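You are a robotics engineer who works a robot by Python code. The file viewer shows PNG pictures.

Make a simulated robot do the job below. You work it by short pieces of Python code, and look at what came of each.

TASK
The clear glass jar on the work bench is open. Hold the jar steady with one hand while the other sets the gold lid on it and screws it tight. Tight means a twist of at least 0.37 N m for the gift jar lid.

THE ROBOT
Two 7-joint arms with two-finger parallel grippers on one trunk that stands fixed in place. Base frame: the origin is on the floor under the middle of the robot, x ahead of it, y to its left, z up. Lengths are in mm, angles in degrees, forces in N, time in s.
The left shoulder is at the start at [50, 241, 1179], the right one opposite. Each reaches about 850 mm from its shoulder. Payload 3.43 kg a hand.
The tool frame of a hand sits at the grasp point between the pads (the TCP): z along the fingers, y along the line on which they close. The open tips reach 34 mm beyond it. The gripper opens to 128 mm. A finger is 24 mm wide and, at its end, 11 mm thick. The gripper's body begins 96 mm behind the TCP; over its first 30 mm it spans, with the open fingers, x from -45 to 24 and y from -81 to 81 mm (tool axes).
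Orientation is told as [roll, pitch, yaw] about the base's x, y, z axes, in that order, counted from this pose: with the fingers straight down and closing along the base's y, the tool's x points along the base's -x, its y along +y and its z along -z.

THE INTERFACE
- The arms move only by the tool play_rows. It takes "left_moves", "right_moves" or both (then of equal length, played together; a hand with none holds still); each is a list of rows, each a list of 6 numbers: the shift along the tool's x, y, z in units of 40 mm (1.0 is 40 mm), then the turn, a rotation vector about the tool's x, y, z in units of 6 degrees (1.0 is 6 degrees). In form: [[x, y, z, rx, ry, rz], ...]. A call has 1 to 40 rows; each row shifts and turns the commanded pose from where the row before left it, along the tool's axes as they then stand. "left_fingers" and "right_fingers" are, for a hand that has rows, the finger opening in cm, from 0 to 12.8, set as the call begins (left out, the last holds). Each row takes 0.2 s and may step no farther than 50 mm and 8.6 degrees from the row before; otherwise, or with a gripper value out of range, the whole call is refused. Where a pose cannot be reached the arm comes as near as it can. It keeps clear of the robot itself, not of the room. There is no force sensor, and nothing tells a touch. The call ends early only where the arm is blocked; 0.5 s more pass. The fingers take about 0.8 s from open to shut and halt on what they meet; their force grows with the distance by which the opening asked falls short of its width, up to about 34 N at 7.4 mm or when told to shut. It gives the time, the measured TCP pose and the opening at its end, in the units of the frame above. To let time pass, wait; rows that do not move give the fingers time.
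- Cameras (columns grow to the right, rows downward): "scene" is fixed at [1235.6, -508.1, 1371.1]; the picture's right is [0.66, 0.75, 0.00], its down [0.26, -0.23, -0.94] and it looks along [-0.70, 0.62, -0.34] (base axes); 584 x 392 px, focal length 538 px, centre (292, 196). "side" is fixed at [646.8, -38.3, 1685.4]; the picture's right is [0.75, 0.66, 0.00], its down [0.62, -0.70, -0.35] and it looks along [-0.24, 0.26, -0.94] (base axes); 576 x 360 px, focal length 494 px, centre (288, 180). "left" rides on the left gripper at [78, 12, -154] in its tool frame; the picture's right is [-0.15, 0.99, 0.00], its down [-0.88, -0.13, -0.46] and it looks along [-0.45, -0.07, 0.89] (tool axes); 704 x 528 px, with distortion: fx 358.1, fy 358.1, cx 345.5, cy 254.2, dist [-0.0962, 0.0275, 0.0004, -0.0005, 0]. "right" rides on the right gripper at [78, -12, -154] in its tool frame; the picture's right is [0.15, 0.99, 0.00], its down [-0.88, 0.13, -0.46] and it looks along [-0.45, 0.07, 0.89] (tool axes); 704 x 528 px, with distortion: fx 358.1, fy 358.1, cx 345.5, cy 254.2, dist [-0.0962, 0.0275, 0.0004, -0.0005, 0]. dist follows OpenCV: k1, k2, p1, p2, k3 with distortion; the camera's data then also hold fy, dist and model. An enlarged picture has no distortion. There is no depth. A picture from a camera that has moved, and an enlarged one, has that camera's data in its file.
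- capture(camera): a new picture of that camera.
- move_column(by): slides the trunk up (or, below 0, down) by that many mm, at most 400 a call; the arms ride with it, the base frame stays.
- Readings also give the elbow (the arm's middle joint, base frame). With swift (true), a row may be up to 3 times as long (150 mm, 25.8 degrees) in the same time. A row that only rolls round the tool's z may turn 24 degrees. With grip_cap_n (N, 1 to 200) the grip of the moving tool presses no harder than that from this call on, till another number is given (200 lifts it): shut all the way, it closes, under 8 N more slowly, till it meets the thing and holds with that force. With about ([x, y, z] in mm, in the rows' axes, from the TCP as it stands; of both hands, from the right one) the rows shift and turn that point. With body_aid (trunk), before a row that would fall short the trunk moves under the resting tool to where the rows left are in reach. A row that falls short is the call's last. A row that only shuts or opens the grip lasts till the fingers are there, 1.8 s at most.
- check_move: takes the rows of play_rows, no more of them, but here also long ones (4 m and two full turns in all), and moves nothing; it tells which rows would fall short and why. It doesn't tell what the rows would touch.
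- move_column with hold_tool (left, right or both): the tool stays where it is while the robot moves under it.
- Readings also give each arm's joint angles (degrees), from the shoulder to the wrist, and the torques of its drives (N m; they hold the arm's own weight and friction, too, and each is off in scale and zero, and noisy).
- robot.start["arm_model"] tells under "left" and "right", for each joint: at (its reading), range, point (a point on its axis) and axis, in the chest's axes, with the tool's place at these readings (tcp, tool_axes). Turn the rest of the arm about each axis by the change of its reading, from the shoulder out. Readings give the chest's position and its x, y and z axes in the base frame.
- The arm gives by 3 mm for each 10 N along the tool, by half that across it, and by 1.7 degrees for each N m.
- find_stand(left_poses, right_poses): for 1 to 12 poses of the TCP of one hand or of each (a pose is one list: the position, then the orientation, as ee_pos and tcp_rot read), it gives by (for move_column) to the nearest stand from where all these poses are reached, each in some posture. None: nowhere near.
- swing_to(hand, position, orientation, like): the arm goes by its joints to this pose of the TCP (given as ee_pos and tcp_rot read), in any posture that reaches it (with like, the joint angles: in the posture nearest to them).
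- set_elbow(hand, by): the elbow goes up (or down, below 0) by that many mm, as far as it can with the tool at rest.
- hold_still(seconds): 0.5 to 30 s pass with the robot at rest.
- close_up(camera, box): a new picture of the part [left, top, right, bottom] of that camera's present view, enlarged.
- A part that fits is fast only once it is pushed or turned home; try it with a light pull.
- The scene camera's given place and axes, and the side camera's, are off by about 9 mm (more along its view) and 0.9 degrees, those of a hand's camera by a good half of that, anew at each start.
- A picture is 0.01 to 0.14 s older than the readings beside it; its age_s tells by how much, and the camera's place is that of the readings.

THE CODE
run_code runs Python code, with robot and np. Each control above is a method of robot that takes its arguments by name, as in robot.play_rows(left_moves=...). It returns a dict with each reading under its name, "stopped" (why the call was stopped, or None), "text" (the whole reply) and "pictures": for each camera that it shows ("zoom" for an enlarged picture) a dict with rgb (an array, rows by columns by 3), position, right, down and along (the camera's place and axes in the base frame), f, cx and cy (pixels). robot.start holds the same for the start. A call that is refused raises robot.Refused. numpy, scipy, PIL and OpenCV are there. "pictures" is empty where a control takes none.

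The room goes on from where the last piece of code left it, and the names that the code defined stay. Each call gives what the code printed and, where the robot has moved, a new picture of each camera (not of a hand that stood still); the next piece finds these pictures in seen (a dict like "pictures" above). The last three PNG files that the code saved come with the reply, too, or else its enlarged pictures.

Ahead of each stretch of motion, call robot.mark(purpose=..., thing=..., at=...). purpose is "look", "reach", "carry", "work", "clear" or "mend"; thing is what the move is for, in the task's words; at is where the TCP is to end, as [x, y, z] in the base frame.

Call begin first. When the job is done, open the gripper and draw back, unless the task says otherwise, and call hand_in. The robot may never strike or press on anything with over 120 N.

Request:
begin()

```text
The code runs in /workdir/runs/start0.
clock: 0.0
left_ee_pos: [387.5, 293.1, 1131.3]
left_tcp_rot: [0.1, 0.1, 0.0]
left_gripper_width: 127.9
left_joint angles: [-24.4, 128.6, 42.6, 108.5, 126.5, -89.3, 40.5]
left_joint torques: [8.38, 4.81, 5.56, -4.31, 0.05, -0.1, -0.07]
left_elbow: [147.3, 475.9, 1358.3]
right_ee_pos: [373.3, 4.0, 1187.6]
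right_tcp_rot: [0.0, 0.0, 0.0]
right_gripper_width: 128.0
right_joint angles: [118.1, 10.0, -78.2, 86.0, -62.4, 107.0, -97.0]
right_joint torques: [11.62, 2.1, 4.52, -1.47, 0.04, -0.2, -0.1]
right_elbow: [320.4, -274.5, 1325.6]
trunk travel left (down, up): [-350.0, 51.0]
chest position: [-0.0, -0.7, 1178.6]
chest axes: [[1.0, 0.0, 0.0], [0.0, 1.0, 0.0], [0.0, 0.0, 1.0]]
at 0 s; pictures: scene, right, left, side
```

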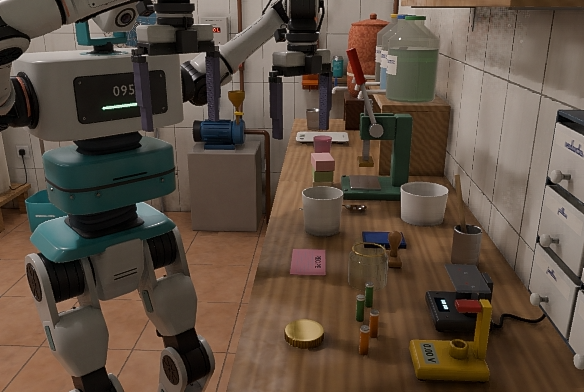

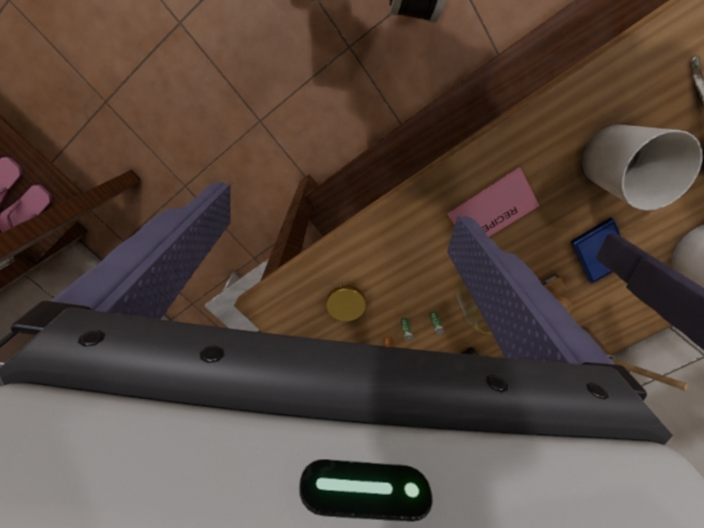

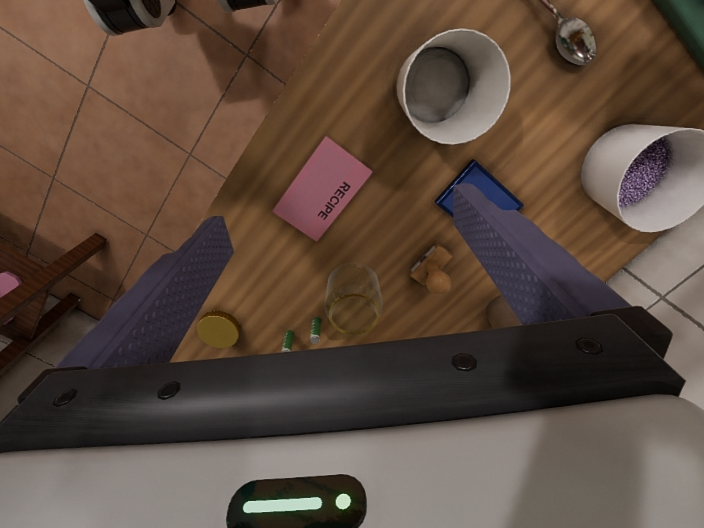

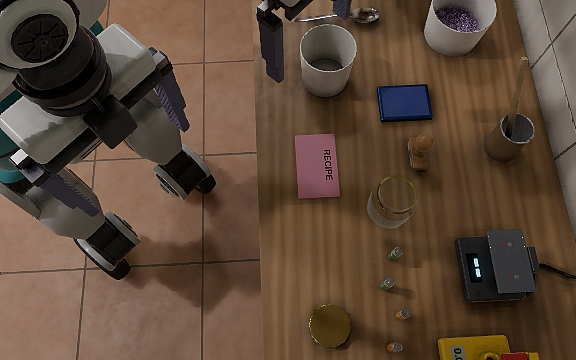

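```python
from PIL import Image
import cv2, json
S=robot.start
print(S.keys())
for k,v in S['pictures'].items():
    print(k,{a:(b if a!='rgb' else b.shape) for a,b in v.items()})
print(S['arm_model'])
z1=robot.close_up(camera='side',box=[290,160,450,360])
z2=robot.close_up(camera='scene',box=[270,220,420,370])
z3=robot.close_up(camera='left',box=[180,230,400,380])
for z in (z1,z2,z3): print({a:(b if a!='rgb' else b.shape) for a,b in z['pictures']['zoom'].items()})
```

```text
dict_keys(['stopped', 'text', 'clock', 'left_ee_pos', 'left_tcp_rot', 'left_gripper_width', 'left_joint angles', 'left_joint torques', 'left_elbow', 'right_ee_pos', 'right_tcp_rot', 'right_gripper_width', 'right_joint angles', 'right_joint torques', 'right_elbow', 'trunk travel left (down, up)', 'chest position', 'chest axes', 'pictures', 'arm_model'])
scene {'position': array([1235.6, -508.1, 1371.1]), 'right': array([0.6647, 0.7471, 0.    ]), 'down': array([ 0.2564, -0.2281, -0.9393]), 'along': array([-0.7017,  0.6244, -0.3432]), 'f': 538.5, 'cx': 292.0, 'cy': 196.0, 'age_s': 0.121, 'rgb': (392, 584, 3)}
right {'position': array([ 295.1,   -9.1, 1343.5]), 'right': array([-0.1454,  0.9893,  0.    ]), 'down': array([0.8802, 0.1294, 0.4566]), 'along': array([ 0.4518,  0.0664, -0.8897]), 'f': 358.1, 'cx': 345.5, 'cy': 254.2, 'fy': 358.1, 'dist': array([-0.0962,  0.0275,  0.0004, -0.0005,  0.    ]), 'model': 'radial', 'age_s': 0.053, 'rgb': (528, 704, 3)}
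left {'position': array([ 309.6,  304.7, 1284.8]), 'right': array([ 1.446e-01,  9.895e-01, -4.000e-04]), 'down': array([ 0.8816, -0.1285,  0.4542]), 'along': array([ 0.4494, -0.066 , -0.8909]), 'f': 358.1, 'cx': 345.5, 'cy': 254.2, 'fy': 358.1, 'dist': array([-0.0962,  0.0275,  0.0004, -0.0005,  0.    ]), 'model': 'radial', 'age_s': 0.03, 'rgb': (528, 704, 3)}
side {'position': array([ 646.8,  -38.3, 1685.4]), 'right': array([0.7472, 0.6646, 0.    ]), 'down': array([ 0.6216, -0.6989, -0.3538]), 'along': array([-0.2351,  0.2644, -0.9353]), 'f': 494.0, 'cx': 288.0, 'cy': 180.0, 'age_s': 0.126, 'rgb': (360, 576, 3)}
{'left': {'at': [-24.4, 128.64, 42.61, 108.49, 126.53, -89.28, 40.52], 'range': [[-66.0, 170.0], [-23.0, 147.0], [-147.0, 147.0], [2.0, 144.0], [-164.0, 164.0], [-115.0, 115.0], [-172.0, 172.0]], 'point': [[50.0, 176.7, 0.0], [50.0, 241.1, 0.0], [74.0, 313.8, 52.9], [147.7, 474.8, 179.8], [231.3, 424.7, 190.6], [386.6, 292.4, 188.1], [386.6, 292.4, 133.1]], 'axis': [[0.0, -1.0, 0.0], [0.9107, 0.0, -0.4132], [-0.258, -0.7811, -0.5686], [0.3791, 0.4595, -0.8032], [-0.761, 0.6487, 0.012], [-0.6487, -0.761, -0.0004], [-0.0007, 0.0002, 1.0]], 'slides': [False, False, False, False, False, False, False], 'tcp': [386.7, 292.3, -47.9], 'tool_axes': [[-1.0, -0.0014, -0.0007], [-0.0014, 1.0, -0.0002], [0.0007, -0.0002, -1.0]]}, 'right': {'at': [118.06, 10.05, -78.21, 85.95, -62.37, 106.99, -96.96], 'range': [[-66.0, 170.0], [-23.0, 147.0], [-147.0, 147.0], [2.0, 144.0], [-164.0, 164.0], [-115.0, 115.0], [-172.0, 172.0]], 'point': [[50.0, -176.8, 0.0], [50.0, -241.2, 0.0], [130.8, -257.4, 43.1], [320.5, -276.0, 148.8], [348.8, -189.7, 185.7], [372.5, 4.0, 245.4], [372.5, 4.0, 190.4]], 'axis': [[0.0, -1.0, 0.0], [0.4703, 0.0, -0.8825], [0.869, -0.1745, 0.4631], [-0.4919, -0.2011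, 0.8471], [0.1158, 0.9492, 0.2926], [-0.9926, 0.1211, -0.0001], [0.0001, 0.0003, -1.0]], 'slides': [False, False, False, False, False, False, False], 'tcp': [372.5, 4.0, 9.4], 'tool_axes': [[-1.0, 0.0, -0.0001], [0.0, 1.0, 0.0003], [0.0001, 0.0003, -1.0]]}}
{'position': array([ 646.8,  -38.3, 1685.4]), 'right': array([0.7472, 0.6646, 0.    ]), 'down': array([ 0.6216, -0.6989, -0.3538]), 'along': array([-0.2351,  0.2644, -0.9353]), 'f': 889.1, 'cx': 140.4, 'cy': 36.0, 'age_s': 0.126, 'rgb': (360, 576, 3)}
{'position': array([1235.6, -508.1, 1371.1]), 'right': array([0.6647, 0.7471, 0.    ]), 'down': array([ 0.2564, -0.2281, -0.9393]), 'along': array([-0.7017,  0.6244, -0.3432]), 'f': 1407.3, 'cx': 153.5, 'cy': -62.7, 'age_s': 0.121, 'rgb': (392, 584, 3)}
{'position': array([ 309.6,  304.7, 1284.8]), 'right': array([ 1.446e-01,  9.895e-01, -4.000e-04]), 'down': array([ 0.8816, -0.1285,  0.4542]), 'along': array([ 0.4494, -0.066 , -0.8909]), 'f': 1116.2, 'cx': 531.7, 'cy': 98.6, 'age_s': 0.03, 'rgb': (525, 704, 3)}
at 0 s; pictures: 002_zoom.png, 003_zoom.png, 004_zoom.png
```

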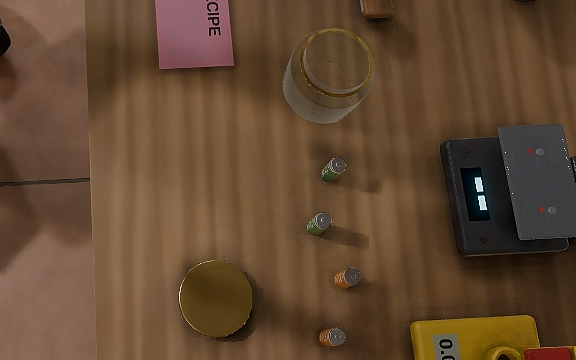

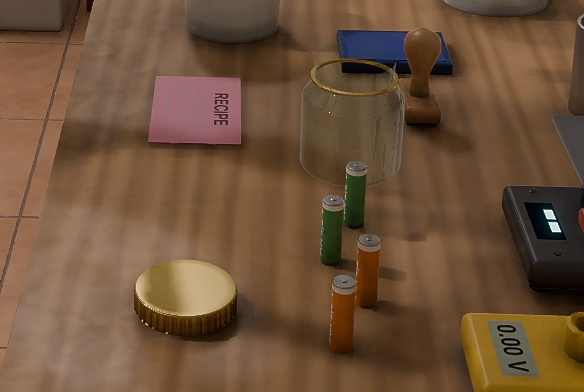

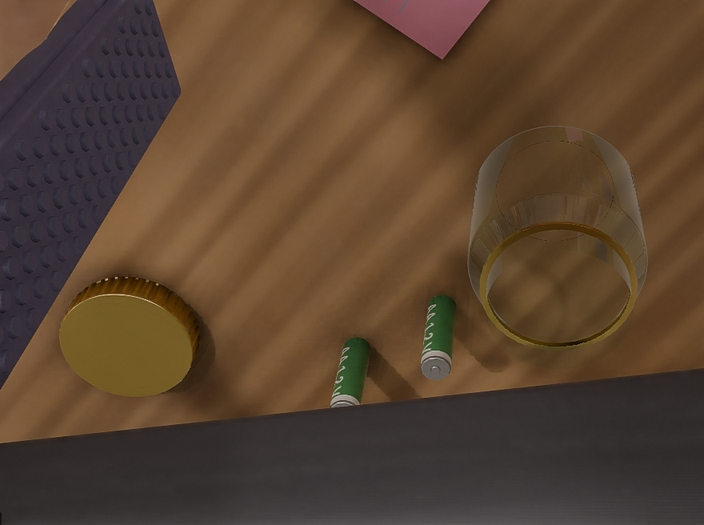

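```python
Z={}
def zoom(name,cam,box):
    r=robot.close_up(camera=cam,box=box); Z[name]=r['pictures']['zoom']; 
    p=Z[name]; print(name,p['rgb'].shape,p['f'],p['cx'],p['cy']); return p
def ray(p,u,v):
    if 'dist' in p:
        K=np.array([[p['f'],0,p['cx']],[0,p['fy'],p['cy']],[0,0,1]])
        x,y=cv2.undistortPoints(np.array([[[u,v]]],float),K,np.array(p['dist']))[0,0]
    else:
        x=(u-p['cx'])/p['f'];y=(v-p['cy'])/p['f']
    d=p['right']*x+p['down']*y+p['along']; return np.array(p['position'],float),d/np.linalg.norm(d)
def tri(obs):
    A=np.zeros((3,3));b=np.zeros(3);R=[]
    for p,u,v in obs:
        o,d=ray(p,u,v);M=np.eye(3)-np.outer(d,d);A+=M;b+=M@o;R.append((o,M))
    X=np.linalg.solve(A,b);return X.round(1),[round(float(np.linalg.norm(M@(X-o))),1) for o,M in R]
def onz(p,u,v,z):
    o,d=ray(p,u,v);return (o+d*(z-o[2])/d[2]).round(1)
def proj(p,X):
    X=np.atleast_2d(X)-p['position'];c=np.stack([X@p['right'],X@p['down'],X@p['along']],1)
    x=c[:,0]/c[:,2];y=c[:,1]/c[:,2]
    if 'dist' in p:
        k1,k2,p1,p2,k3=p['dist'];r2=x*x+y*y;s=1+k1*r2+k2*r2**2+k3*r2**3
        x,y=x*s+2*p1*x*y+p2*(r2+2*x*x),y*s+p1*(r2+2*y*y)+2*p2*x*y
    return np.stack([p['cx']+p['f']*x,p['cy']+p['f']*y],1)
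zoom('js','side',[345,165,441,235])
zoom('jc','scene',[325,232,415,298])
zoom('jl','left',[295,255,415,345])
```

```text
js (360, 576, 3) 2540.4 -252.0 77.1
jc (392, 584, 3) 3198.4 -171.3 -213.8
jl (525, 704, 3) 2069.3 296.0 -4.9
at 0 s; pictures: 005_zoom.png, 006_zoom.png, 007_zoom.png
```

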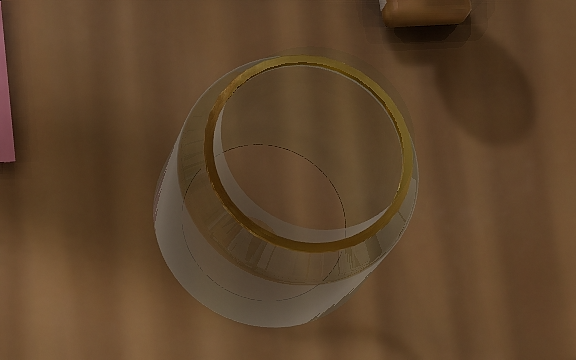

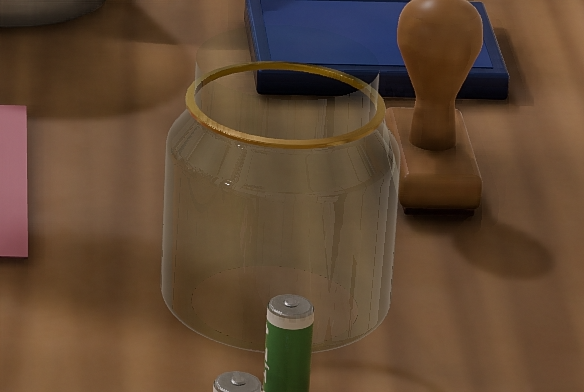

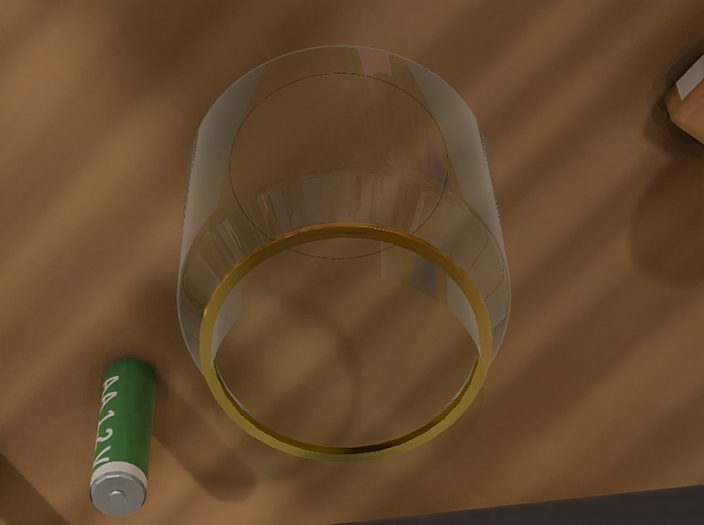

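```python
zoom('ls','side',[282,296,378,356])
zoom('lc','scene',[260,302,356,366])
zoom('lr','right',[286,260,406,350])
```

```text
ls (360, 576, 3) 2963.8 36.0 -696.0
lc (392, 584, 3) 3275.9 194.7 -643.5
lr (525, 704, 3) 2067.2 348.9 -33.6
at 0 s; pictures: 008_zoom.png, 009_zoom.png, 010_zoom.png
```

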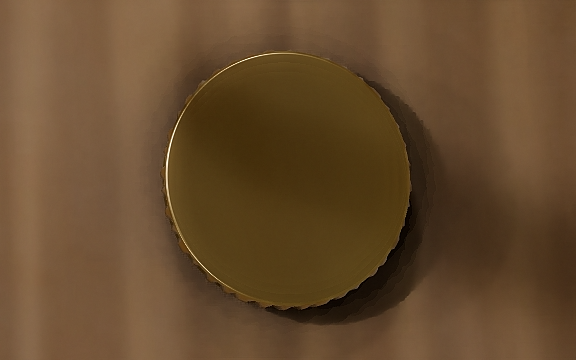

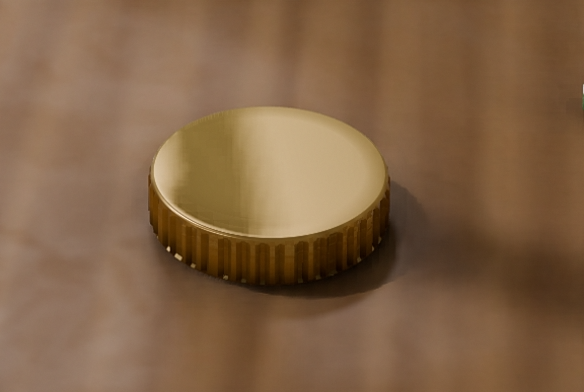

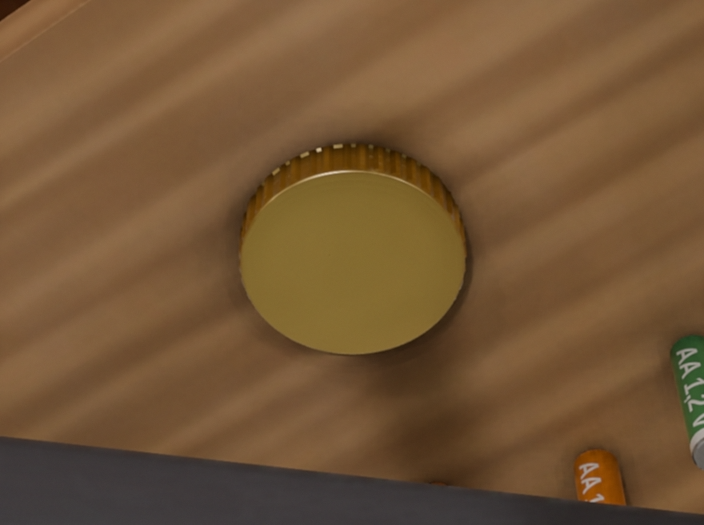

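```python
Z['s1']=z1['pictures']['zoom'];Z['c1']=z2['pictures']['zoom'];Z['l1']=z3['pictures']['zoom']
print('ring',tri([(Z['js'],308.5,154),(Z['jc'],286,104.5),(Z['jl'],346.5,342)]))
print('lid',tri([(Z['ls'],288,177.5),(Z['lc'],270,172),(Z['lr'],353.5,262.5),(Z['l1'],127,345)]))
print('lid hands',tri([(Z['lr'],353.5,262.5),(Z['l1'],127,345)]))
print('bat1',tri([(Z['s1'],337,164),(Z['jc'],290,302),(Z['jl'],118,494)]))
print('card corner',tri([(Z['s1'],234,66),(Z['c1'],241,143),(Z['l1'],443,59)]))
zoom('cr','right',[430,150,590,270])
zoom('cl','left',[250,120,410,250])
zoom('cs','side',[270,110,450,220])
```

```text
ring (array([599.2, 277.9, 893.1]), [10.6, 7.3, 3.7])
lid (array([652.6,  46.8, 830. ]), [10.1, 5.8, 2.5, 3.9])
lid hands (array([650.9,  44.7, 832.2]), [2.0, 2.0])
bat1 (array([658.9, 210.8, 865.7]), [9.7, 6.2, 3.9])
card corner (array([518.8, 235.9, 818. ]), [10.7, 8.0, 3.3])
cr (525, 704, 3) 1462.9 -347.4 452.9
cl (525, 704, 3) 1415.9 414.5 541.4
cs (360, 576, 3) 1580.7 57.6 228.0
at 0 s; pictures: 011_zoom.png, 012_zoom.png, 013_zoom.png
```

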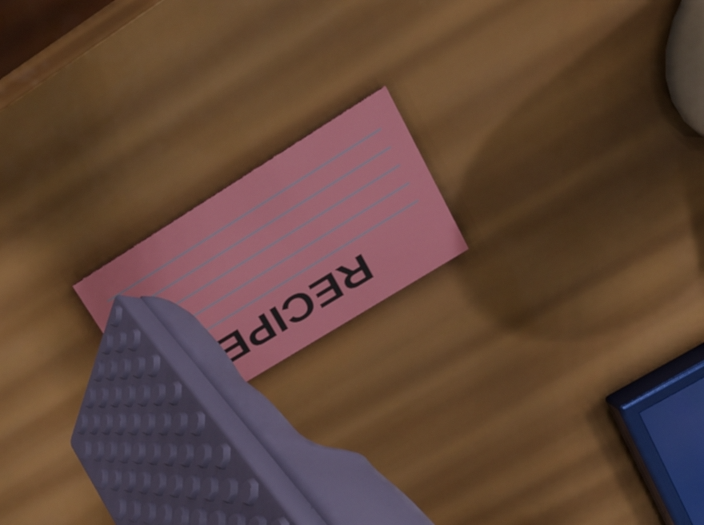

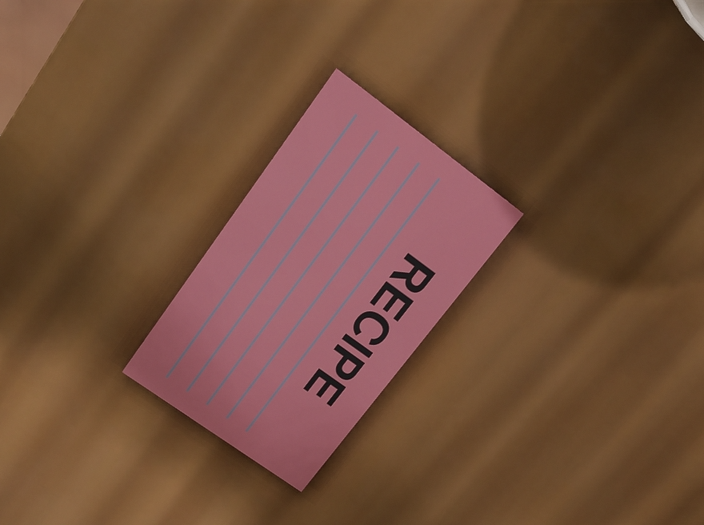

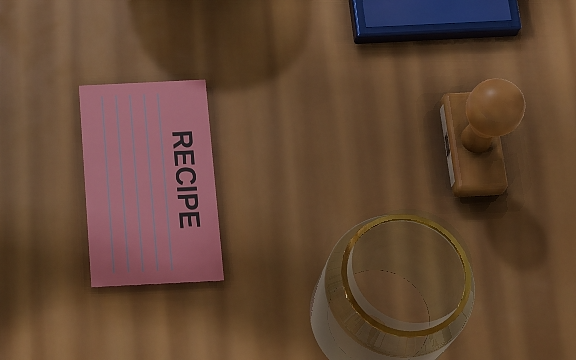

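```python
from scipy.optimize import least_squares
from scipy.spatial.transform import Rotation as Rot
CAM={'js':'side','jc':'scene','jl':'left','ls':'side','lc':'scene','lr':'right','s1':'side','c1':'scene','l1':'left','cr':'right','cl':'left','cs':'side'}
OBS={'A':[('cs',79.5,85.5),('cr',385.5,86),('cl',336,68),('c1',156,76)],
'B':[('cs',205,80),('cr',468,248),('cl',523.5,214),('c1',240.5,77.5)],
'C':[('cs',224,280.5),('cl',301.5,491.5),('c1',241,143)],
'D':[('cs',91.5,286.5),('cr',73.5,287),('cl',122.5,372),('c1',149,141.5)],
'ring':[('js',308.5,154),('jc',286,104.5),('jl',346.5,340)],
'lid':[('ls',288,177.5),('lc',270,172),('lr',353.5,262),('l1',127,345)],
'bat1':[('s1',337,164),('jc',290,302),('jl',118,494)]}
cams=['scene','side','left','right']
def corr(p,c):
    M=np.stack([p['right'],p['down'],p['along']],1)
    M2=M@Rot.from_rotvec(np.radians(c[3:])).as_matrix()
    q=dict(p);q['position']=p['position']+M@c[:3];q['right'],q['down'],q['along']=M2.T;return q
def BA(OBS,extra=None):
    names=list(OBS)
    x0=np.concatenate([np.zeros(24)]+[tri([(Z[n],u,v) for n,u,v in OBS[k]])[0] for k in names])
    def res(x):
        C={c:x[6*i:6*i+6] for i,c in enumerate(cams)};P={k:x[24+3*i:27+3*i] for i,k in enumerate(names)}
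        r=[]
        for c in cams:
            s=np.array([5,5,8,.55,.55,.55])*(1 if c in('scene','side') else .55)
            r+=list(C[c]/s)
        for k in names:
            for n,u,v in OBS[k]:
                p=corr(Z[n],C[CAM[n]]);d=np.linalg.norm(P[k]-p['position'])
                r+=list((proj(p,P[k])[0]-[u,v])*d/p['f']/0.5)
        for k in 'BCD': r.append((P[k][2]-P['A'][2])/0.3)
        if extra: r+=list(extra(P))
        return np.array(r)
    s=least_squares(res,x0);x=s.x
    cov=np.linalg.inv(s.jac.T@s.jac);sd=np.sqrt(np.diag(cov))
    C={c:x[6*i:6*i+6] for i,c in enumerate(cams)};P={k:x[24+3*i:27+3*i] for i,k in enumerate(names)}
    print('cost',s.cost)
    for c in cams: print(c,C[c].round(2))
    for i,k in enumerate(names): print(k,P[k].round(1),sd[24+3*i:27+3*i].round(1))
    return C,P
C,P=BA(OBS)
print(np.linalg.norm(P['A']-P['B']),np.linalg.norm(P['B']-P['C']))
```

```text
cost 9.13312449553713
scene [0.61 6.43 3.13 0.59 0.37 0.39]
side [-3.51 -0.24  3.52 -0.49 -0.35 -0.11]
left [ 0.34  1.36 -0.97 -0.17  0.09 -0.35]
right [ 0.5   0.24 -3.61 -0.02  0.07  0.23]
A [377.3 269.8 821.8] [2.6 2.7 4.2]
B [431.2 323.3 821.7] [2.7 2.9 4.2]
C [520.7 233.3 821.9] [2.7 2.6 4.2]
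D [467.  179.9 821.8] [2.6 2.5 4.2]
ring [600.6 275.7 895. ] [2.8 2.6 3.7]
lid [653.6  45.8 833.3] [2.9 2.5 4. ]
bat1 [660.3 208.5 868.2] [3.  2.5 3.8]
75.9401657650798 126.87193092185932
at 0 s; pictures: none, as the robot has not moved
```

```python
def cz(n): return corr(Z[n],C[CAM[n]])
def circ(c,r,n=120,z=None):
    t=np.linspace(0,2*np.pi,n);return np.stack([c[0]+r*np.cos(t),c[1]+r*np.sin(t),np.full(n,c[2] if z is None else z)],1)
def overlay(p,curves,fn,sc=1.5,gain=1.4):
    im=np.clip(p['rgb'].astype(float)*gain,0,255).astype(np.uint8);im=cv2.resize(im,None,fx=sc,fy=sc,interpolation=cv2.INTER_CUBIC)
    for c in curves:
        for u,v in proj(p,c): 
            if abs(u)<5000 and abs(v)<5000: cv2.circle(im,(int(round((u+.5)*sc-.5)),int(round((v+.5)*sc-.5))),1,(0,255,255),-1)
    if fn: Image.fromarray(im).save(fn)
    return im
J=P['ring'];L=P['lid']
cur=[circ(J,33,60),circ(J,39.5,60,z=820),circ(J,39.5,60,z=878),circ(J,30,60,z=905)]
overlay(cz('jc'),cur,'a.png');overlay(cz('jl'),cur,'b.png')
overlay(cz('lc'),[circ(L,34,60),circ(L,34,60,z=L[2]-15)],'c.png')
```

```text
at 0 s; pictures: a.png, b.png, c.png
```

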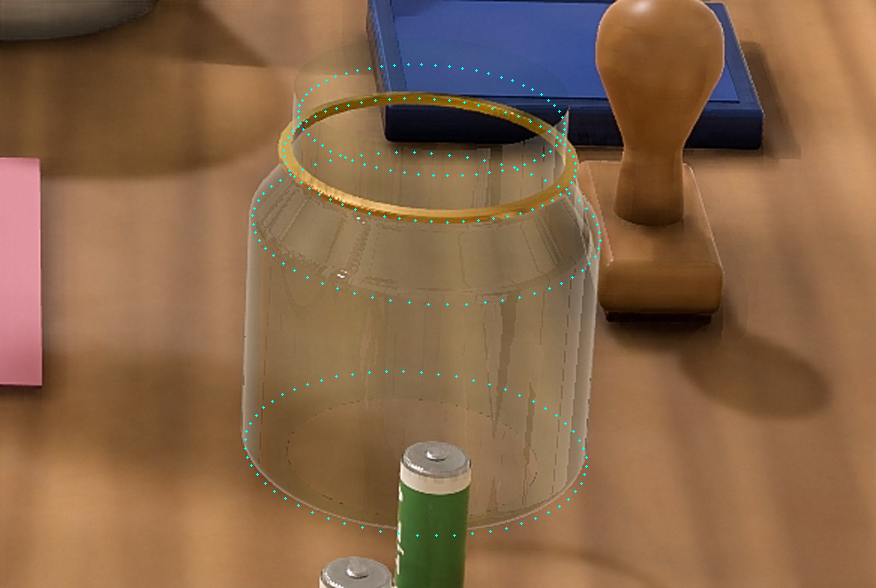

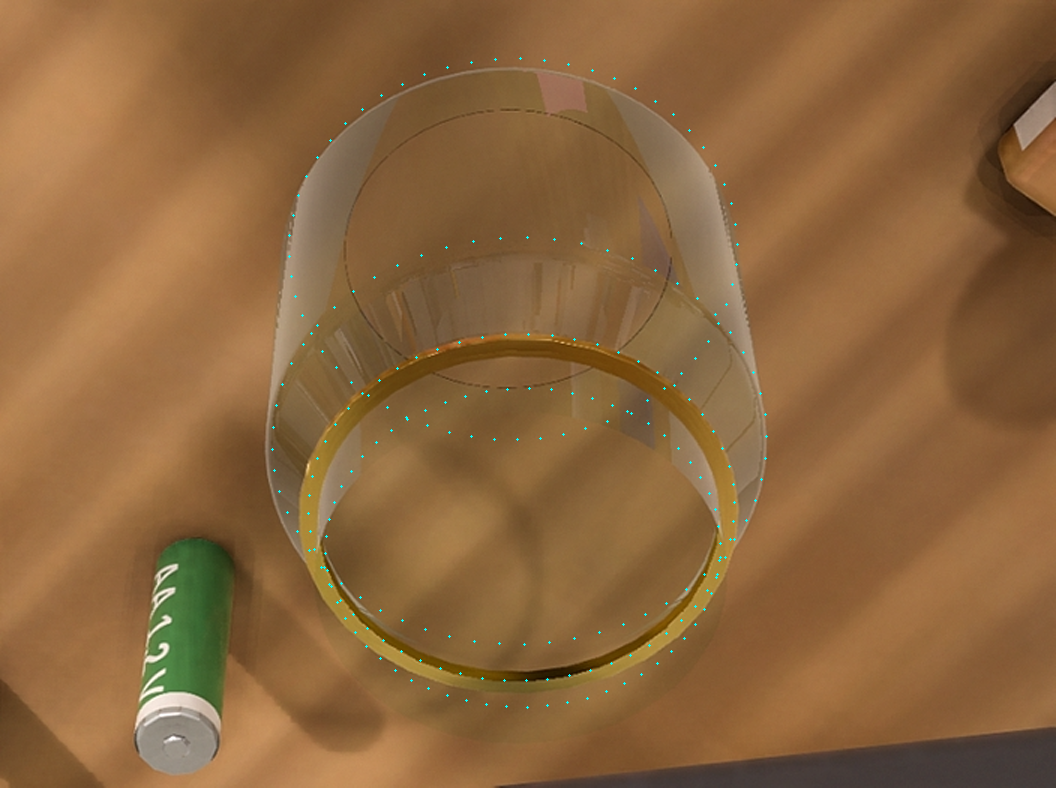

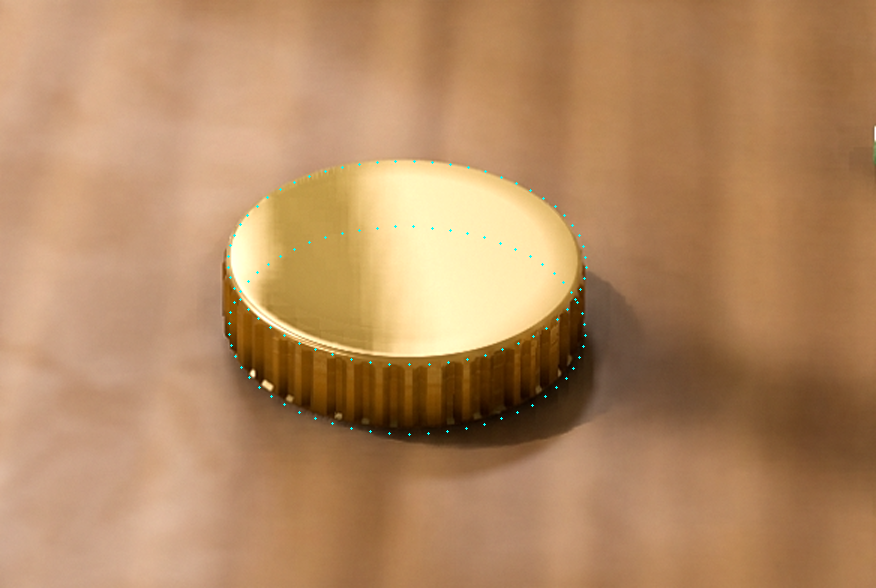

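```python
AM=S['arm_model']
R0=np.diag([-1.,1,-1])
def Rrpy(o): return Rot.from_euler('xyz',o,degrees=True).as_matrix()@R0
def rpy(R): return Rot.from_matrix(R@R0.T).as_euler('xyz',degrees=True)
def Rz(a): return Rot.from_euler('z',a,degrees=True).as_matrix()
def Ry(a): return Rot.from_euler('y',a,degrees=True).as_matrix()
def fk(h,q,chest=np.array([0,-.7,1178.6])):
    m=AM[h];R=np.eye(3);t=np.zeros(3);pts=[]
    for i in range(7):
        a=np.array(m['axis'][i]);a=a/np.linalg.norm(a);p=np.array(m['point'][i]);pts.append(R@p+t+chest)
        Ri=Rot.from_rotvec(a*np.radians(q[i]-m['at'][i])).as_matrix()
        t=t+R@(p-Ri@p);R=R@Ri
    return R@np.array(m['tcp'])+t+chest,R@np.array(m['tool_axes']).T,np.array(pts)
for e in (2,10,20,30,40,50):
    q=list(AM['left']['at']);q[3]=e;p=fk('left',q)[2];print(e,np.linalg.norm(p[5]-p[1]).round(1))
for t in (0,5,8,10,12,15):
    R=Rz(-18)@Ry(-t)@R0; p=np.array([653.6,45.8,823])-R[:,2]*34
    print(t,p.round(1),rpy(R).round(1),robot.find_stand(left_poses=[list(p)+list(rpy(R))])['text'])
for t in (15,20,25):
    R=Rz(45)@Ry(-(90-t))@Rz(180)@R0
    print(t,rpy(R).round(1),R.round(2).T,robot.find_stand(right_poses=[[600,276,848]+list(rpy(R))])['text'])
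```

```text
2 610.6
10 611.2
20 607.7
30 599.6
40 586.9
50 569.8
0 [653.6  45.8 857. ] [  0.   0. -18.] by: None
5 [650.8  46.7 856.9] [  0.  -5. -18.] by: None
8 [649.1  47.3 856.7] [ -0.  -8. -18.] by: None
10 [648.   47.6 856.5] [  0. -10. -18.] by: None
12 [646.9  48.  856.3] [  0. -12. -18.] by: -100.0
15 [645.2  48.5 855.8] [  0. -15. -18.] by: -100.0
15 [   0.   75. -135.] [[ 0.18  0.18  0.97]
 [ 0.71 -0.71 -0.  ]
 [ 0.68  0.68 -0.26]] by: -200.0
20 [  -0.   70. -135.] [[ 0.24  0.24  0.94]
 [ 0.71 -0.71 -0.  ]
 [ 0.66  0.66 -0.34]] by: -200.0
25 [  -0.   65. -135.] [[ 0.3   0.3   0.91]
 [ 0.71 -0.71 -0.  ]
 [ 0.64  0.64 -0.42]] by: -200.0
at 0 s; pictures: scene, side
```

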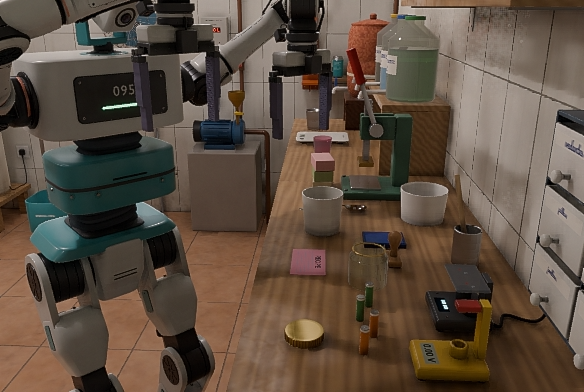

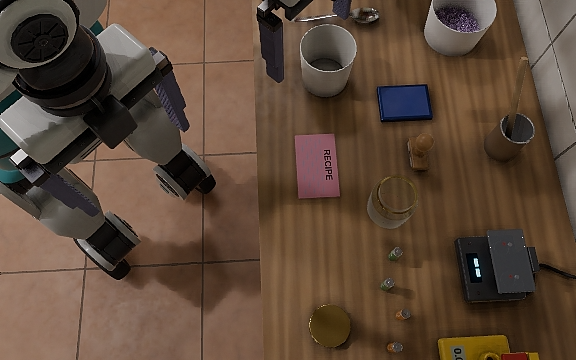

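```python
def rows_of(p0,Ra,poses):
    out=[];p=np.array(p0,float);R=Ra
    for p1,R1 in poses:
        out.append(list(R.T@(np.array(p1)-p)/40)+list(np.degrees(Rot.from_matrix(R.T@R1).as_rotvec())/6));p=np.array(p1,float);R=R1
    return [[float(x) for x in r] for r in out]
def pose(r,h): return np.array(r[h+'_ee_pos'],float),Rrpy(r[h+'_tcp_rot'])
pl,Rl=pose(S,'left');pr,Rr=pose(S,'right')
for t in (8,10,12,14):
    R=Rz(-18)@Ry(-t)@R0; p=np.array([653.6,45.8,823])-R[:,2]*34
    print(t,robot.check_move(left_moves=rows_of(pl,Rl,[(p+[0,0,80],R),(p,R)]))['text'])
for hd in (35,45):
  for t in (20,25,30):
    R=Rz(hd)@Ry(-(90-t))@Rz(180)@R0;p=np.array([600,276,848])
    print(hd,t,robot.check_move(right_moves=rows_of(pr,Rr,[([420,60,1050],Rz(-70)@Ry(20)@R0),(p-R[:,2]*120,R),(p,R)]))['text'])
ps=corr(S['pictures']['side'],C['side'])
for n,u,v,z in [('edge1',256,40,821),('edge2',262,350,821),('mug base',326,72,821),('stamp',418,160,830),('pad',404,105,835),('bat2',389,283,870),('bat3',404,314,870),('bat4',396,348,870),('tester',458,240,850)]:
    print(n,onz(ps,u,v,z))
```

```text
8 left hand would fall short: row 1, 2 (row 1: joint 1, 2 at its end (1 is at the shoulder); short by 202.0 mm and 10.0 degrees; another posture of the arm reaches the last pose; with body_aid the robot looks for a place from which the rows are in reach)
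10 left hand would fall short: row 1, 2 (row 1: joint 1, 2 at its end (1 is at the shoulder); short by 197.0 mm and 10.0 degrees; another posture of the arm reaches the last pose; with body_aid the robot looks for a place from which the rows are in reach)
12 left hand would fall short: row 1, 2 (row 1: joint 1, 2 at its end (1 is at the shoulder); short by 192.0 mm and 10.0 degrees; another posture of the arm reaches the last pose; with body_aid the robot looks for a place from which the rows are in reach)
14 left hand would fall short: row 1, 2 (row 1: joint 1, 2 at its end (1 is at the shoulder); short by 186.0 mm and 10.0 degrees; another posture of the arm reaches the last pose; with body_aid the robot looks for a place from which the rows are in reach)
35 20 right hand would fall short: row 3 (row 3: the arm would meet the robot's body; short by 48.0 mm and 0.0 degrees; the last pose is in reach with the trunk moved by -150.0 mm; with body_aid the robot looks for a place from which the rows are in reach)
35 25 right hand would fall short: row 3 (row 3: the arm would meet the robot's body; short by 47.0 mm and 0.0 degrees; the last pose is in reach with the trunk moved by -150.0 mm; with body_aid the robot looks for a place from which the rows are in reach)
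35 30 right hand would fall short: row 3 (row 3: the arm would meet the robot's body; short by 41.0 mm and 0.0 degrees; the last pose is in reach with the trunk moved by -200.0 mm; with body_aid the robot looks for a place from which the rows are in reach)
45 20 right hand would fall short: row 3 (row 3: the arm would meet the robot's body; short by 18.0 mm and 0.0 degrees; the last pose is in reach with the trunk moved by -100.0 mm; with body_aid the robot looks for a place from which the rows are in reach)
45 25 right hand would fall short: row 3 (row 3: the arm would meet the robot's body; short by 29.0 mm and 0.0 degrees; the last pose is in reach with the trunk moved by -100.0 mm; with body_aid the robot looks for a place from which the rows are in reach)
45 30 right hand would fall short: row 3 (row 3: the arm would meet the robot's body; short by 16.0 mm and 0.0 degrees; the last pose is in reach with the trunk moved by -100.0 mm; with body_aid the robot looks for a place from which the rows are in reach)
edge1 [172.  380.2 821. ]
edge2 [595.7 -57.2 821. ]
mug base [330.2 418.1 821. ]
stamp [584.6 382.4 830. ]
pad [495.8 454.6 835. ]
bat2 [682.  157.1 870. ]
bat3 [729.8 134.3 870. ]
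bat4 [751.6  85.1 870. ]
tester [726.1 298.6 850. ]
at 0 s; pictures: scene, side
```

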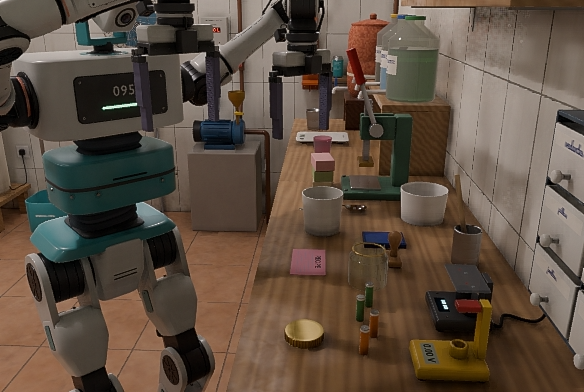

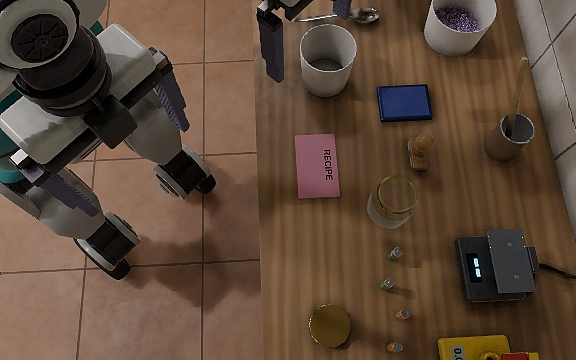

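```python
for hd in (50,55,60):
  for t in (20,):
    R=Rz(hd)@Ry(-(90-t))@Rz(180)@R0;p=np.array([600,276,850])-R[:,2]*8
    print(hd,t,robot.check_move(right_moves=rows_of(pr,Rr,[([420,30,1050],Rz(-70)@Ry(20)@R0),(p-R[:,2]*120,R),(p,R)]))['text'])
    print(robot.find_stand(right_poses=[list(p)+list(rpy(R))])['text'])
for u,v in [(453,195),(507,193),(443,95)]: print('stamp corner',onz(cz('cs'),u,v,828))
print('stamp knob',tri([(cz('cs'),495,108),(cz('c1'),422,44)]))
zoom('top','scene',[200,0,584,260])
zoom('grip','scene',[110,0,350,160])
```

```text
50 20 every row is in reach
by: -200.0
55 20 every row is in reach
by: -200.0
60 20 every row is in reach
by: -200.0
stamp corner [587.2 359.8 828. ]
stamp corner [609.8 381.6 828. ]
stamp corner [544.4 407.  828. ]
stamp knob (array([576.9, 392.3, 880.9]), [0.1, 0.1])
top (392, 584, 3) 811.9 143.8 295.5
grip (392, 584, 3) 1310.4 442.9 476.9
at 0 s; pictures: scene, side, 041_zoom.png, 042_zoom.png
```

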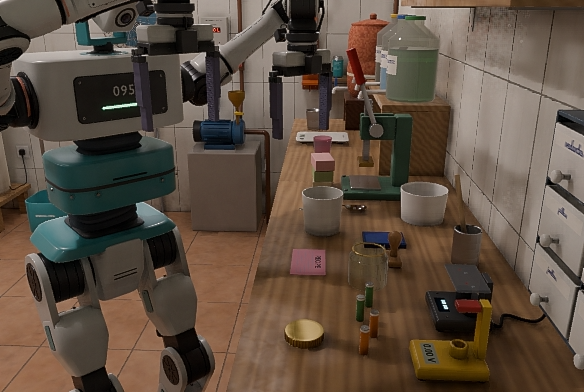

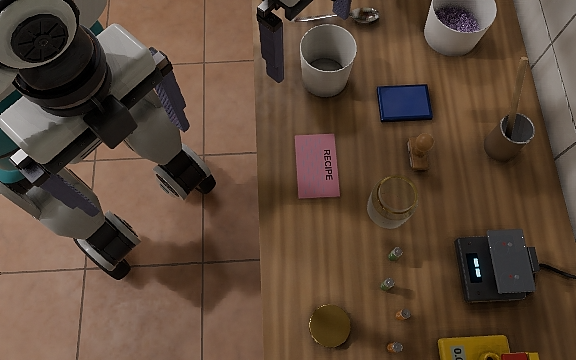

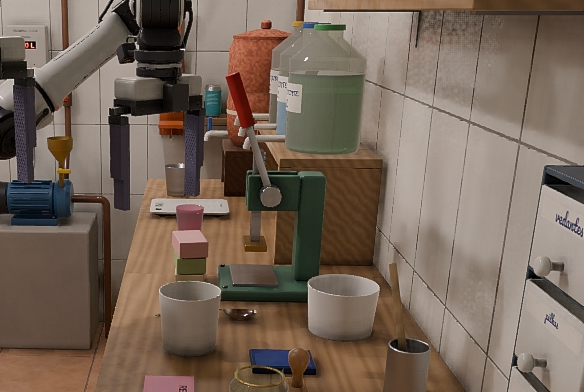

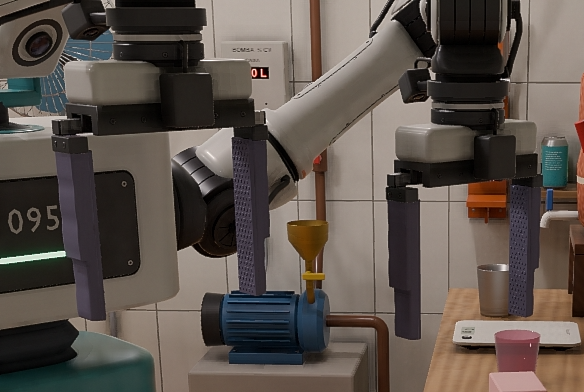

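```python
from scipy.spatial.transform import Slerp
def sm(s): return s*s*(3-2*s)
def prof(n,a=0.25):
    t=(np.arange(n)+.5)/n;v=np.minimum(1,np.minimum(t,1-t)/a);return np.cumsum(v)/v.sum()
def bez(Ps,s):
    Ps=[np.array(p,float) for p in Ps]
    while len(Ps)>1: Ps=[a*(1-s)+b*s for a,b in zip(Ps,Ps[1:])]
    return Ps[0]
def slerp(Ra,Rb,s): return Ra@Rot.from_rotvec(Rot.from_matrix(Ra.T@Rb).as_rotvec()*s).as_matrix()
def lim(rows):
    r=np.array(rows);return (np.linalg.norm(r[:,:3],axis=1).max()*40).round(1),(np.linalg.norm(r[:,3:],axis=1).max()*6).round(1)
RH=Rz(55)@Ry(-70)@Rz(180)@R0
pH=np.array([600.6,275.7,850])-RH[:,2]*6
pPre=pH-RH[:,2]*85
path=[]
for s in prof(24,.2):
    R=Rz(-125*(1-(1-s)**1.25))@Ry(70*s**1.25)@R0
    path.append((bez([pr,[430,30,1080],pPre-RH[:,2]*110,pPre],s),R))
rowsR=rows_of(pr,Rr,path);print(lim(rowsR))
for p,R in path[::2]+path[-1:]: print(p.round(),'wrist',(p-R[:,2]*236).round(),'cam',(p+R@[78,-12,-154]).round())
print(robot.check_move(right_moves=rows_of(pr,Rr,path+[(pH,RH)]))['text'])
print('capper',onz(corr(S['pictures']['scene'],C['scene']),343,196,821),'mug rim',tri([(corr(S['pictures']['scene'],C['scene']),322,193),(ps,328,48)]))
```

```text
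(np.float64(23.7), np.float64(8.3))
[ 374.    4. 1186.] wrist [ 375.    4. 1422.] cam [ 296.   -6. 1340.]
[ 382.    8. 1171.] wrist [ 388.    7. 1407.] cam [ 307.    6. 1328.]
[ 397.   18. 1141.] wrist [ 419.   10. 1376.] cam [ 334.   29. 1302.]
[ 415.   33. 1103.] wrist [ 454.    5. 1334.] cam [ 372.   50. 1270.]
[ 433.   51. 1065.] wrist [ 480.   -7. 1289.] cam [ 408.   63. 1236.]
[ 452.   72. 1027.] wrist [ 494.  -21. 1239.] cam [ 440.   70. 1199.]
[471.  94. 990.] wrist [ 495.  -33. 1187.] cam [ 463.   73. 1162.]
[490. 119. 957.] wrist [ 484.  -37. 1134.] cam [ 476.   76. 1124.]
[509. 145. 927.] wrist [ 465.  -30. 1080.] cam [ 481.   83. 1086.]
[527. 171. 903.] wrist [ 443.  -11. 1027.] cam [ 479.   94. 1050.]
[543. 193. 887.] wrist [428.  11. 984.] cam [ 475.  108. 1022.]
[551. 204. 882.] wrist [424.  23. 964.] cam [ 474.  115. 1009.]
[552. 206. 881.] wrist [424.  24. 962.] cam [ 474.  116. 1007.]
every row is in reach
capper [201.  633.8 821. ] mug rim (array([335.3, 407.3, 918.4]), [0.3, 0.3])
at 0 s; pictures: scene, side
```

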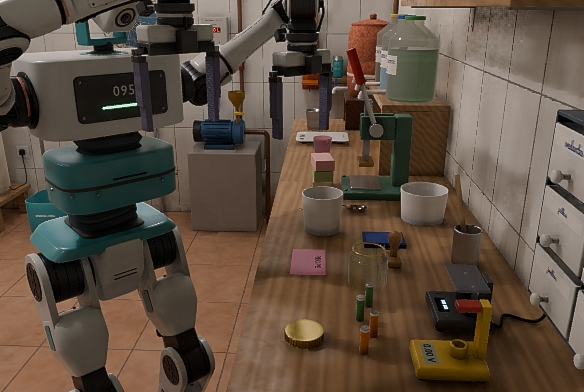

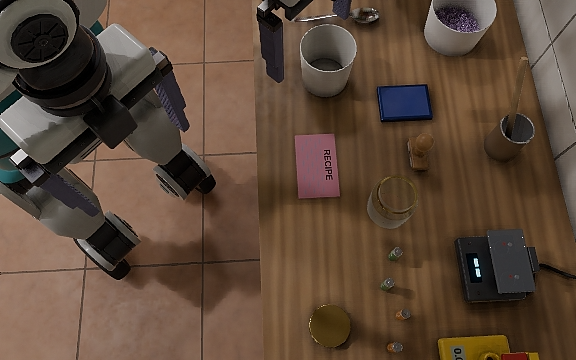

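```python
def ik(h,p,R,q0,qpref=None,w=0.02,chest=np.array([0,-.7,1178.6])):
    rg=np.array(AM[h]['range']);qp=np.array(q0 if qpref is None else qpref,float)
    def f(q):
        a,B,_=fk(h,q,chest);return np.concatenate([a-p,np.degrees(Rot.from_matrix(B@R.T).as_rotvec())*4,(q-qp)*w])
    s=least_squares(f,np.clip(q0,rg[:,0]+1.01,rg[:,1]-1.01),bounds=(rg[:,0]+1,rg[:,1]-1));return s.x,np.linalg.norm(s.fun[:6])
TL=10
for yaw in (-18,-30,-40):
    RL=Rz(yaw)@Ry(-TL)@Rz(180)@R0
    pL=np.array([653.6,45.8,826])-RL[:,2]*30
    for q0 in ([95,0,-70,40,70,-90,165],[95,0,-70,40,70,-90,-165],[95,0,70,40,-110,-90,165],[95,0,70,40,70,90,0],[95,0,-70,40,-110,90,0]):
        q,e=ik('left',pL,RL,q0);print(yaw,q.round(),round(e,1),fk('left',q)[2][3].round())
for k in ('left','right'):
    q=np.array(AM[k]['at']);q[:3]=[90,0,0];q[3]=40;print(k,fk(k,q)[2].round())
```

```text
-18 [ 63. -22.  14.  36. -20. -88. 171.] 7.5 [ 316.  129. 1064.]
-18 [  76.   -1.  -75.   34.   67.  -77. -163.] 0.0 [ 352.  213. 1110.]
-18 [ 63. -22.  14.  36. -20. -88. 171.] 7.5 [ 317.  129. 1065.]
-18 [ 81. -19.  88.   3.  89.  73.  -2.] 11.4 [ 346.  158. 1132.]
-18 [  76.   -2.  -74.   34. -114.   78.   17.] 0.0 [ 352.  213. 1109.]
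-30 [ 65. -12. -20.  33.  15. -88. 171.] 0.1 [ 332.  172. 1067.]
-30 [  83.    2.  -98.   40.   90.  -69. -171.] 7.1 [ 358.  232. 1140.]
-30 [ 65. -22.  16.  33. -21. -87. 160.] 0.0 [ 320.  129. 1071.]
-30 [ 81. -18.  90.   3.  90.  74. -15.] 10.6 [ 347.  163. 1132.]
-30 [  76.   -1.  -73.   33. -112.   77.    3.] 0.0 [ 352.  215. 1110.]
-40 [ 76.  -2. -72.  31.  69. -77. 171.] 0.0 [ 352.  213. 1110.]
-40 [  86.    7. -103.   51.   90.  -65. -171.] 27.5 [ 359.  258. 1152.]
-40 [ 66. -22.  21.  31. -23. -87. 149.] 0.1 [ 323.  131. 1079.]
-40 [ 66. -22.  21.  31. 157.  87. -31.] 0.1 [ 323.  131. 1078.]
-40 [  76.   -1.  -73.   31. -110.   77.   -9.] 0.0 [ 352.  214. 1111.]
left [[  50.  176. 1179.]
 [  50.  240. 1179.]
 [ 143.  240. 1179.]
 [ 360.  240. 1199.]
 [ 446.  240. 1245.]
 [ 603.  240. 1376.]
 [ 582.  196. 1402.]]
right [[  50. -178. 1179.]
 [  50. -242. 1179.]
 [ 143. -242. 1179.]
 [ 360. -242. 1199.]
 [ 446. -242. 1245.]
 [ 603. -242. 1376.]
 [ 575. -195. 1385.]]
at 0 s; pictures: none, as the robot has not moved
```

```python
robot.mark(purpose='reach',thing='clear glass jar',at=[float(x) for x in pH])
r=robot.play_rows(right_moves=rowsR,right_fingers=10.2)
print(r['text']);cmd={'right':(pPre,RH)};print(pPre,rpy(RH))
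```

```text
clock: 5.3
left_ee_pos: [387.6, 293.1, 1131.5]
left_tcp_rot: [0.1, 0.0, 0.0]
left_gripper_width: 127.9
left_joint angles: [-24.4, 128.6, 42.6, 108.5, 126.5, -89.2, 40.5]
left_joint torques: [8.3, 5.11, 5.35, -4.14, -0.01, -0.03, -0.06]
left_elbow: [147.3, 475.9, 1358.3]
right_ee_pos: [551.2, 204.1, 881.3]
right_tcp_rot: [0.2, 70.0, -124.9]
right_gripper_width: 102.3
right_joint angles: [51.3, 4.6, -77.7, 75.3, -162.7, 21.1, 35.8]
right_joint torques: [12.82, -3.77, 4.83, 5.08, -0.25, -1.14, -0.09]
right_elbow: [291.9, -244.9, 990.1]
right joints allow a turn about the tool's z of: [120.0, -210.0]
trunk travel left (down, up): [-350.0, 51.0]
chest position: [-0.0, -0.7, 1179.1]
chest axes: [[1.0, 0.0, 0.0], [0.0, 1.0, 0.0], [0.0, 0.0, 1.0]]
[551.55231543 205.65264705 881.12383304] [   0.   70. -125.]
at 5 s; pictures: scene, right, side
```

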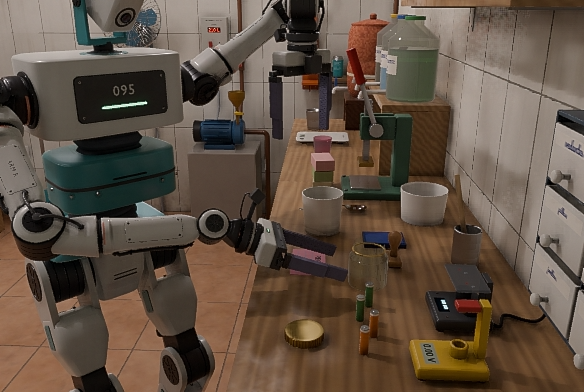

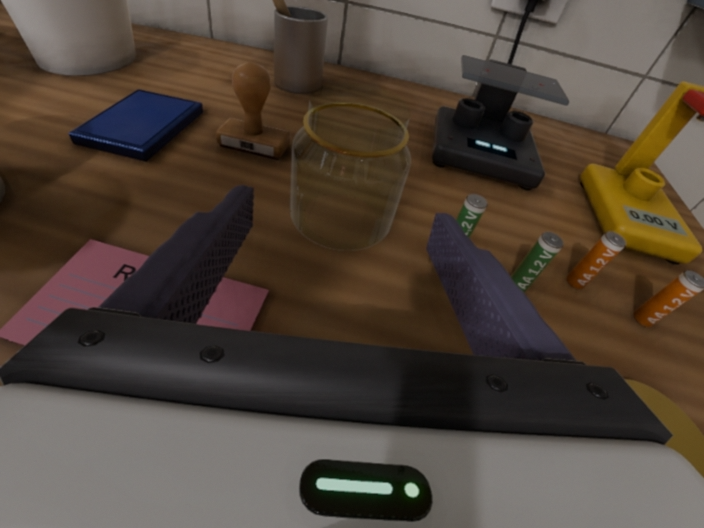

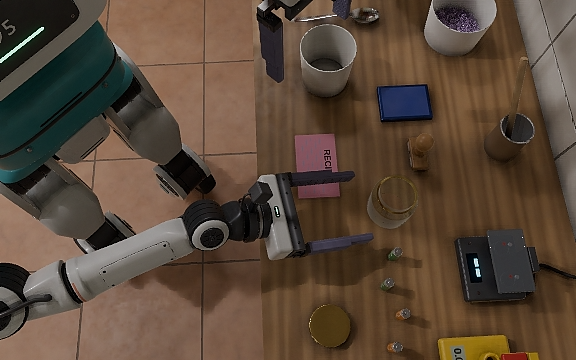

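```python
zoom('jr2','right',[260,70,450,260]);CAM['jr2']='right'
zoom('fs2','side',[320,150,430,270]);CAM['fs2']='side'
zoom('fc2','scene',[290,220,400,300]);CAM['fc2']='scene'
Z['r2']=seen['right'];CAM['r2']='right'
overlay(cz('jr2'),[circ(J,33,60),circ(J,39.5,60,z=821),circ(J,30.5,60,z=909)],'a.png',1.6)
pr2,Rr2=pose(r,'right')
def tips(p,R,w):
    return np.array([p+R@[x,s*(w/2+t),34] for x in(-12,12) for s in(-1,1) for t in(0,11)])
overlay(cz('fs2'),[tips(pr2,Rr2,102.3)],'b.png',2);overlay(cz('fc2'),[tips(pr2,Rr2,102.3)],'c.png',2)
```

```text
jr2 (525, 704, 3) 957.0 325.1 509.2
fs2 (360, 576, 3) 1481.9 27.0 90.0
fc2 (392, 584, 3) 2638.7 32.3 -117.6
at 5 s; pictures: a.png, b.png, c.png
```

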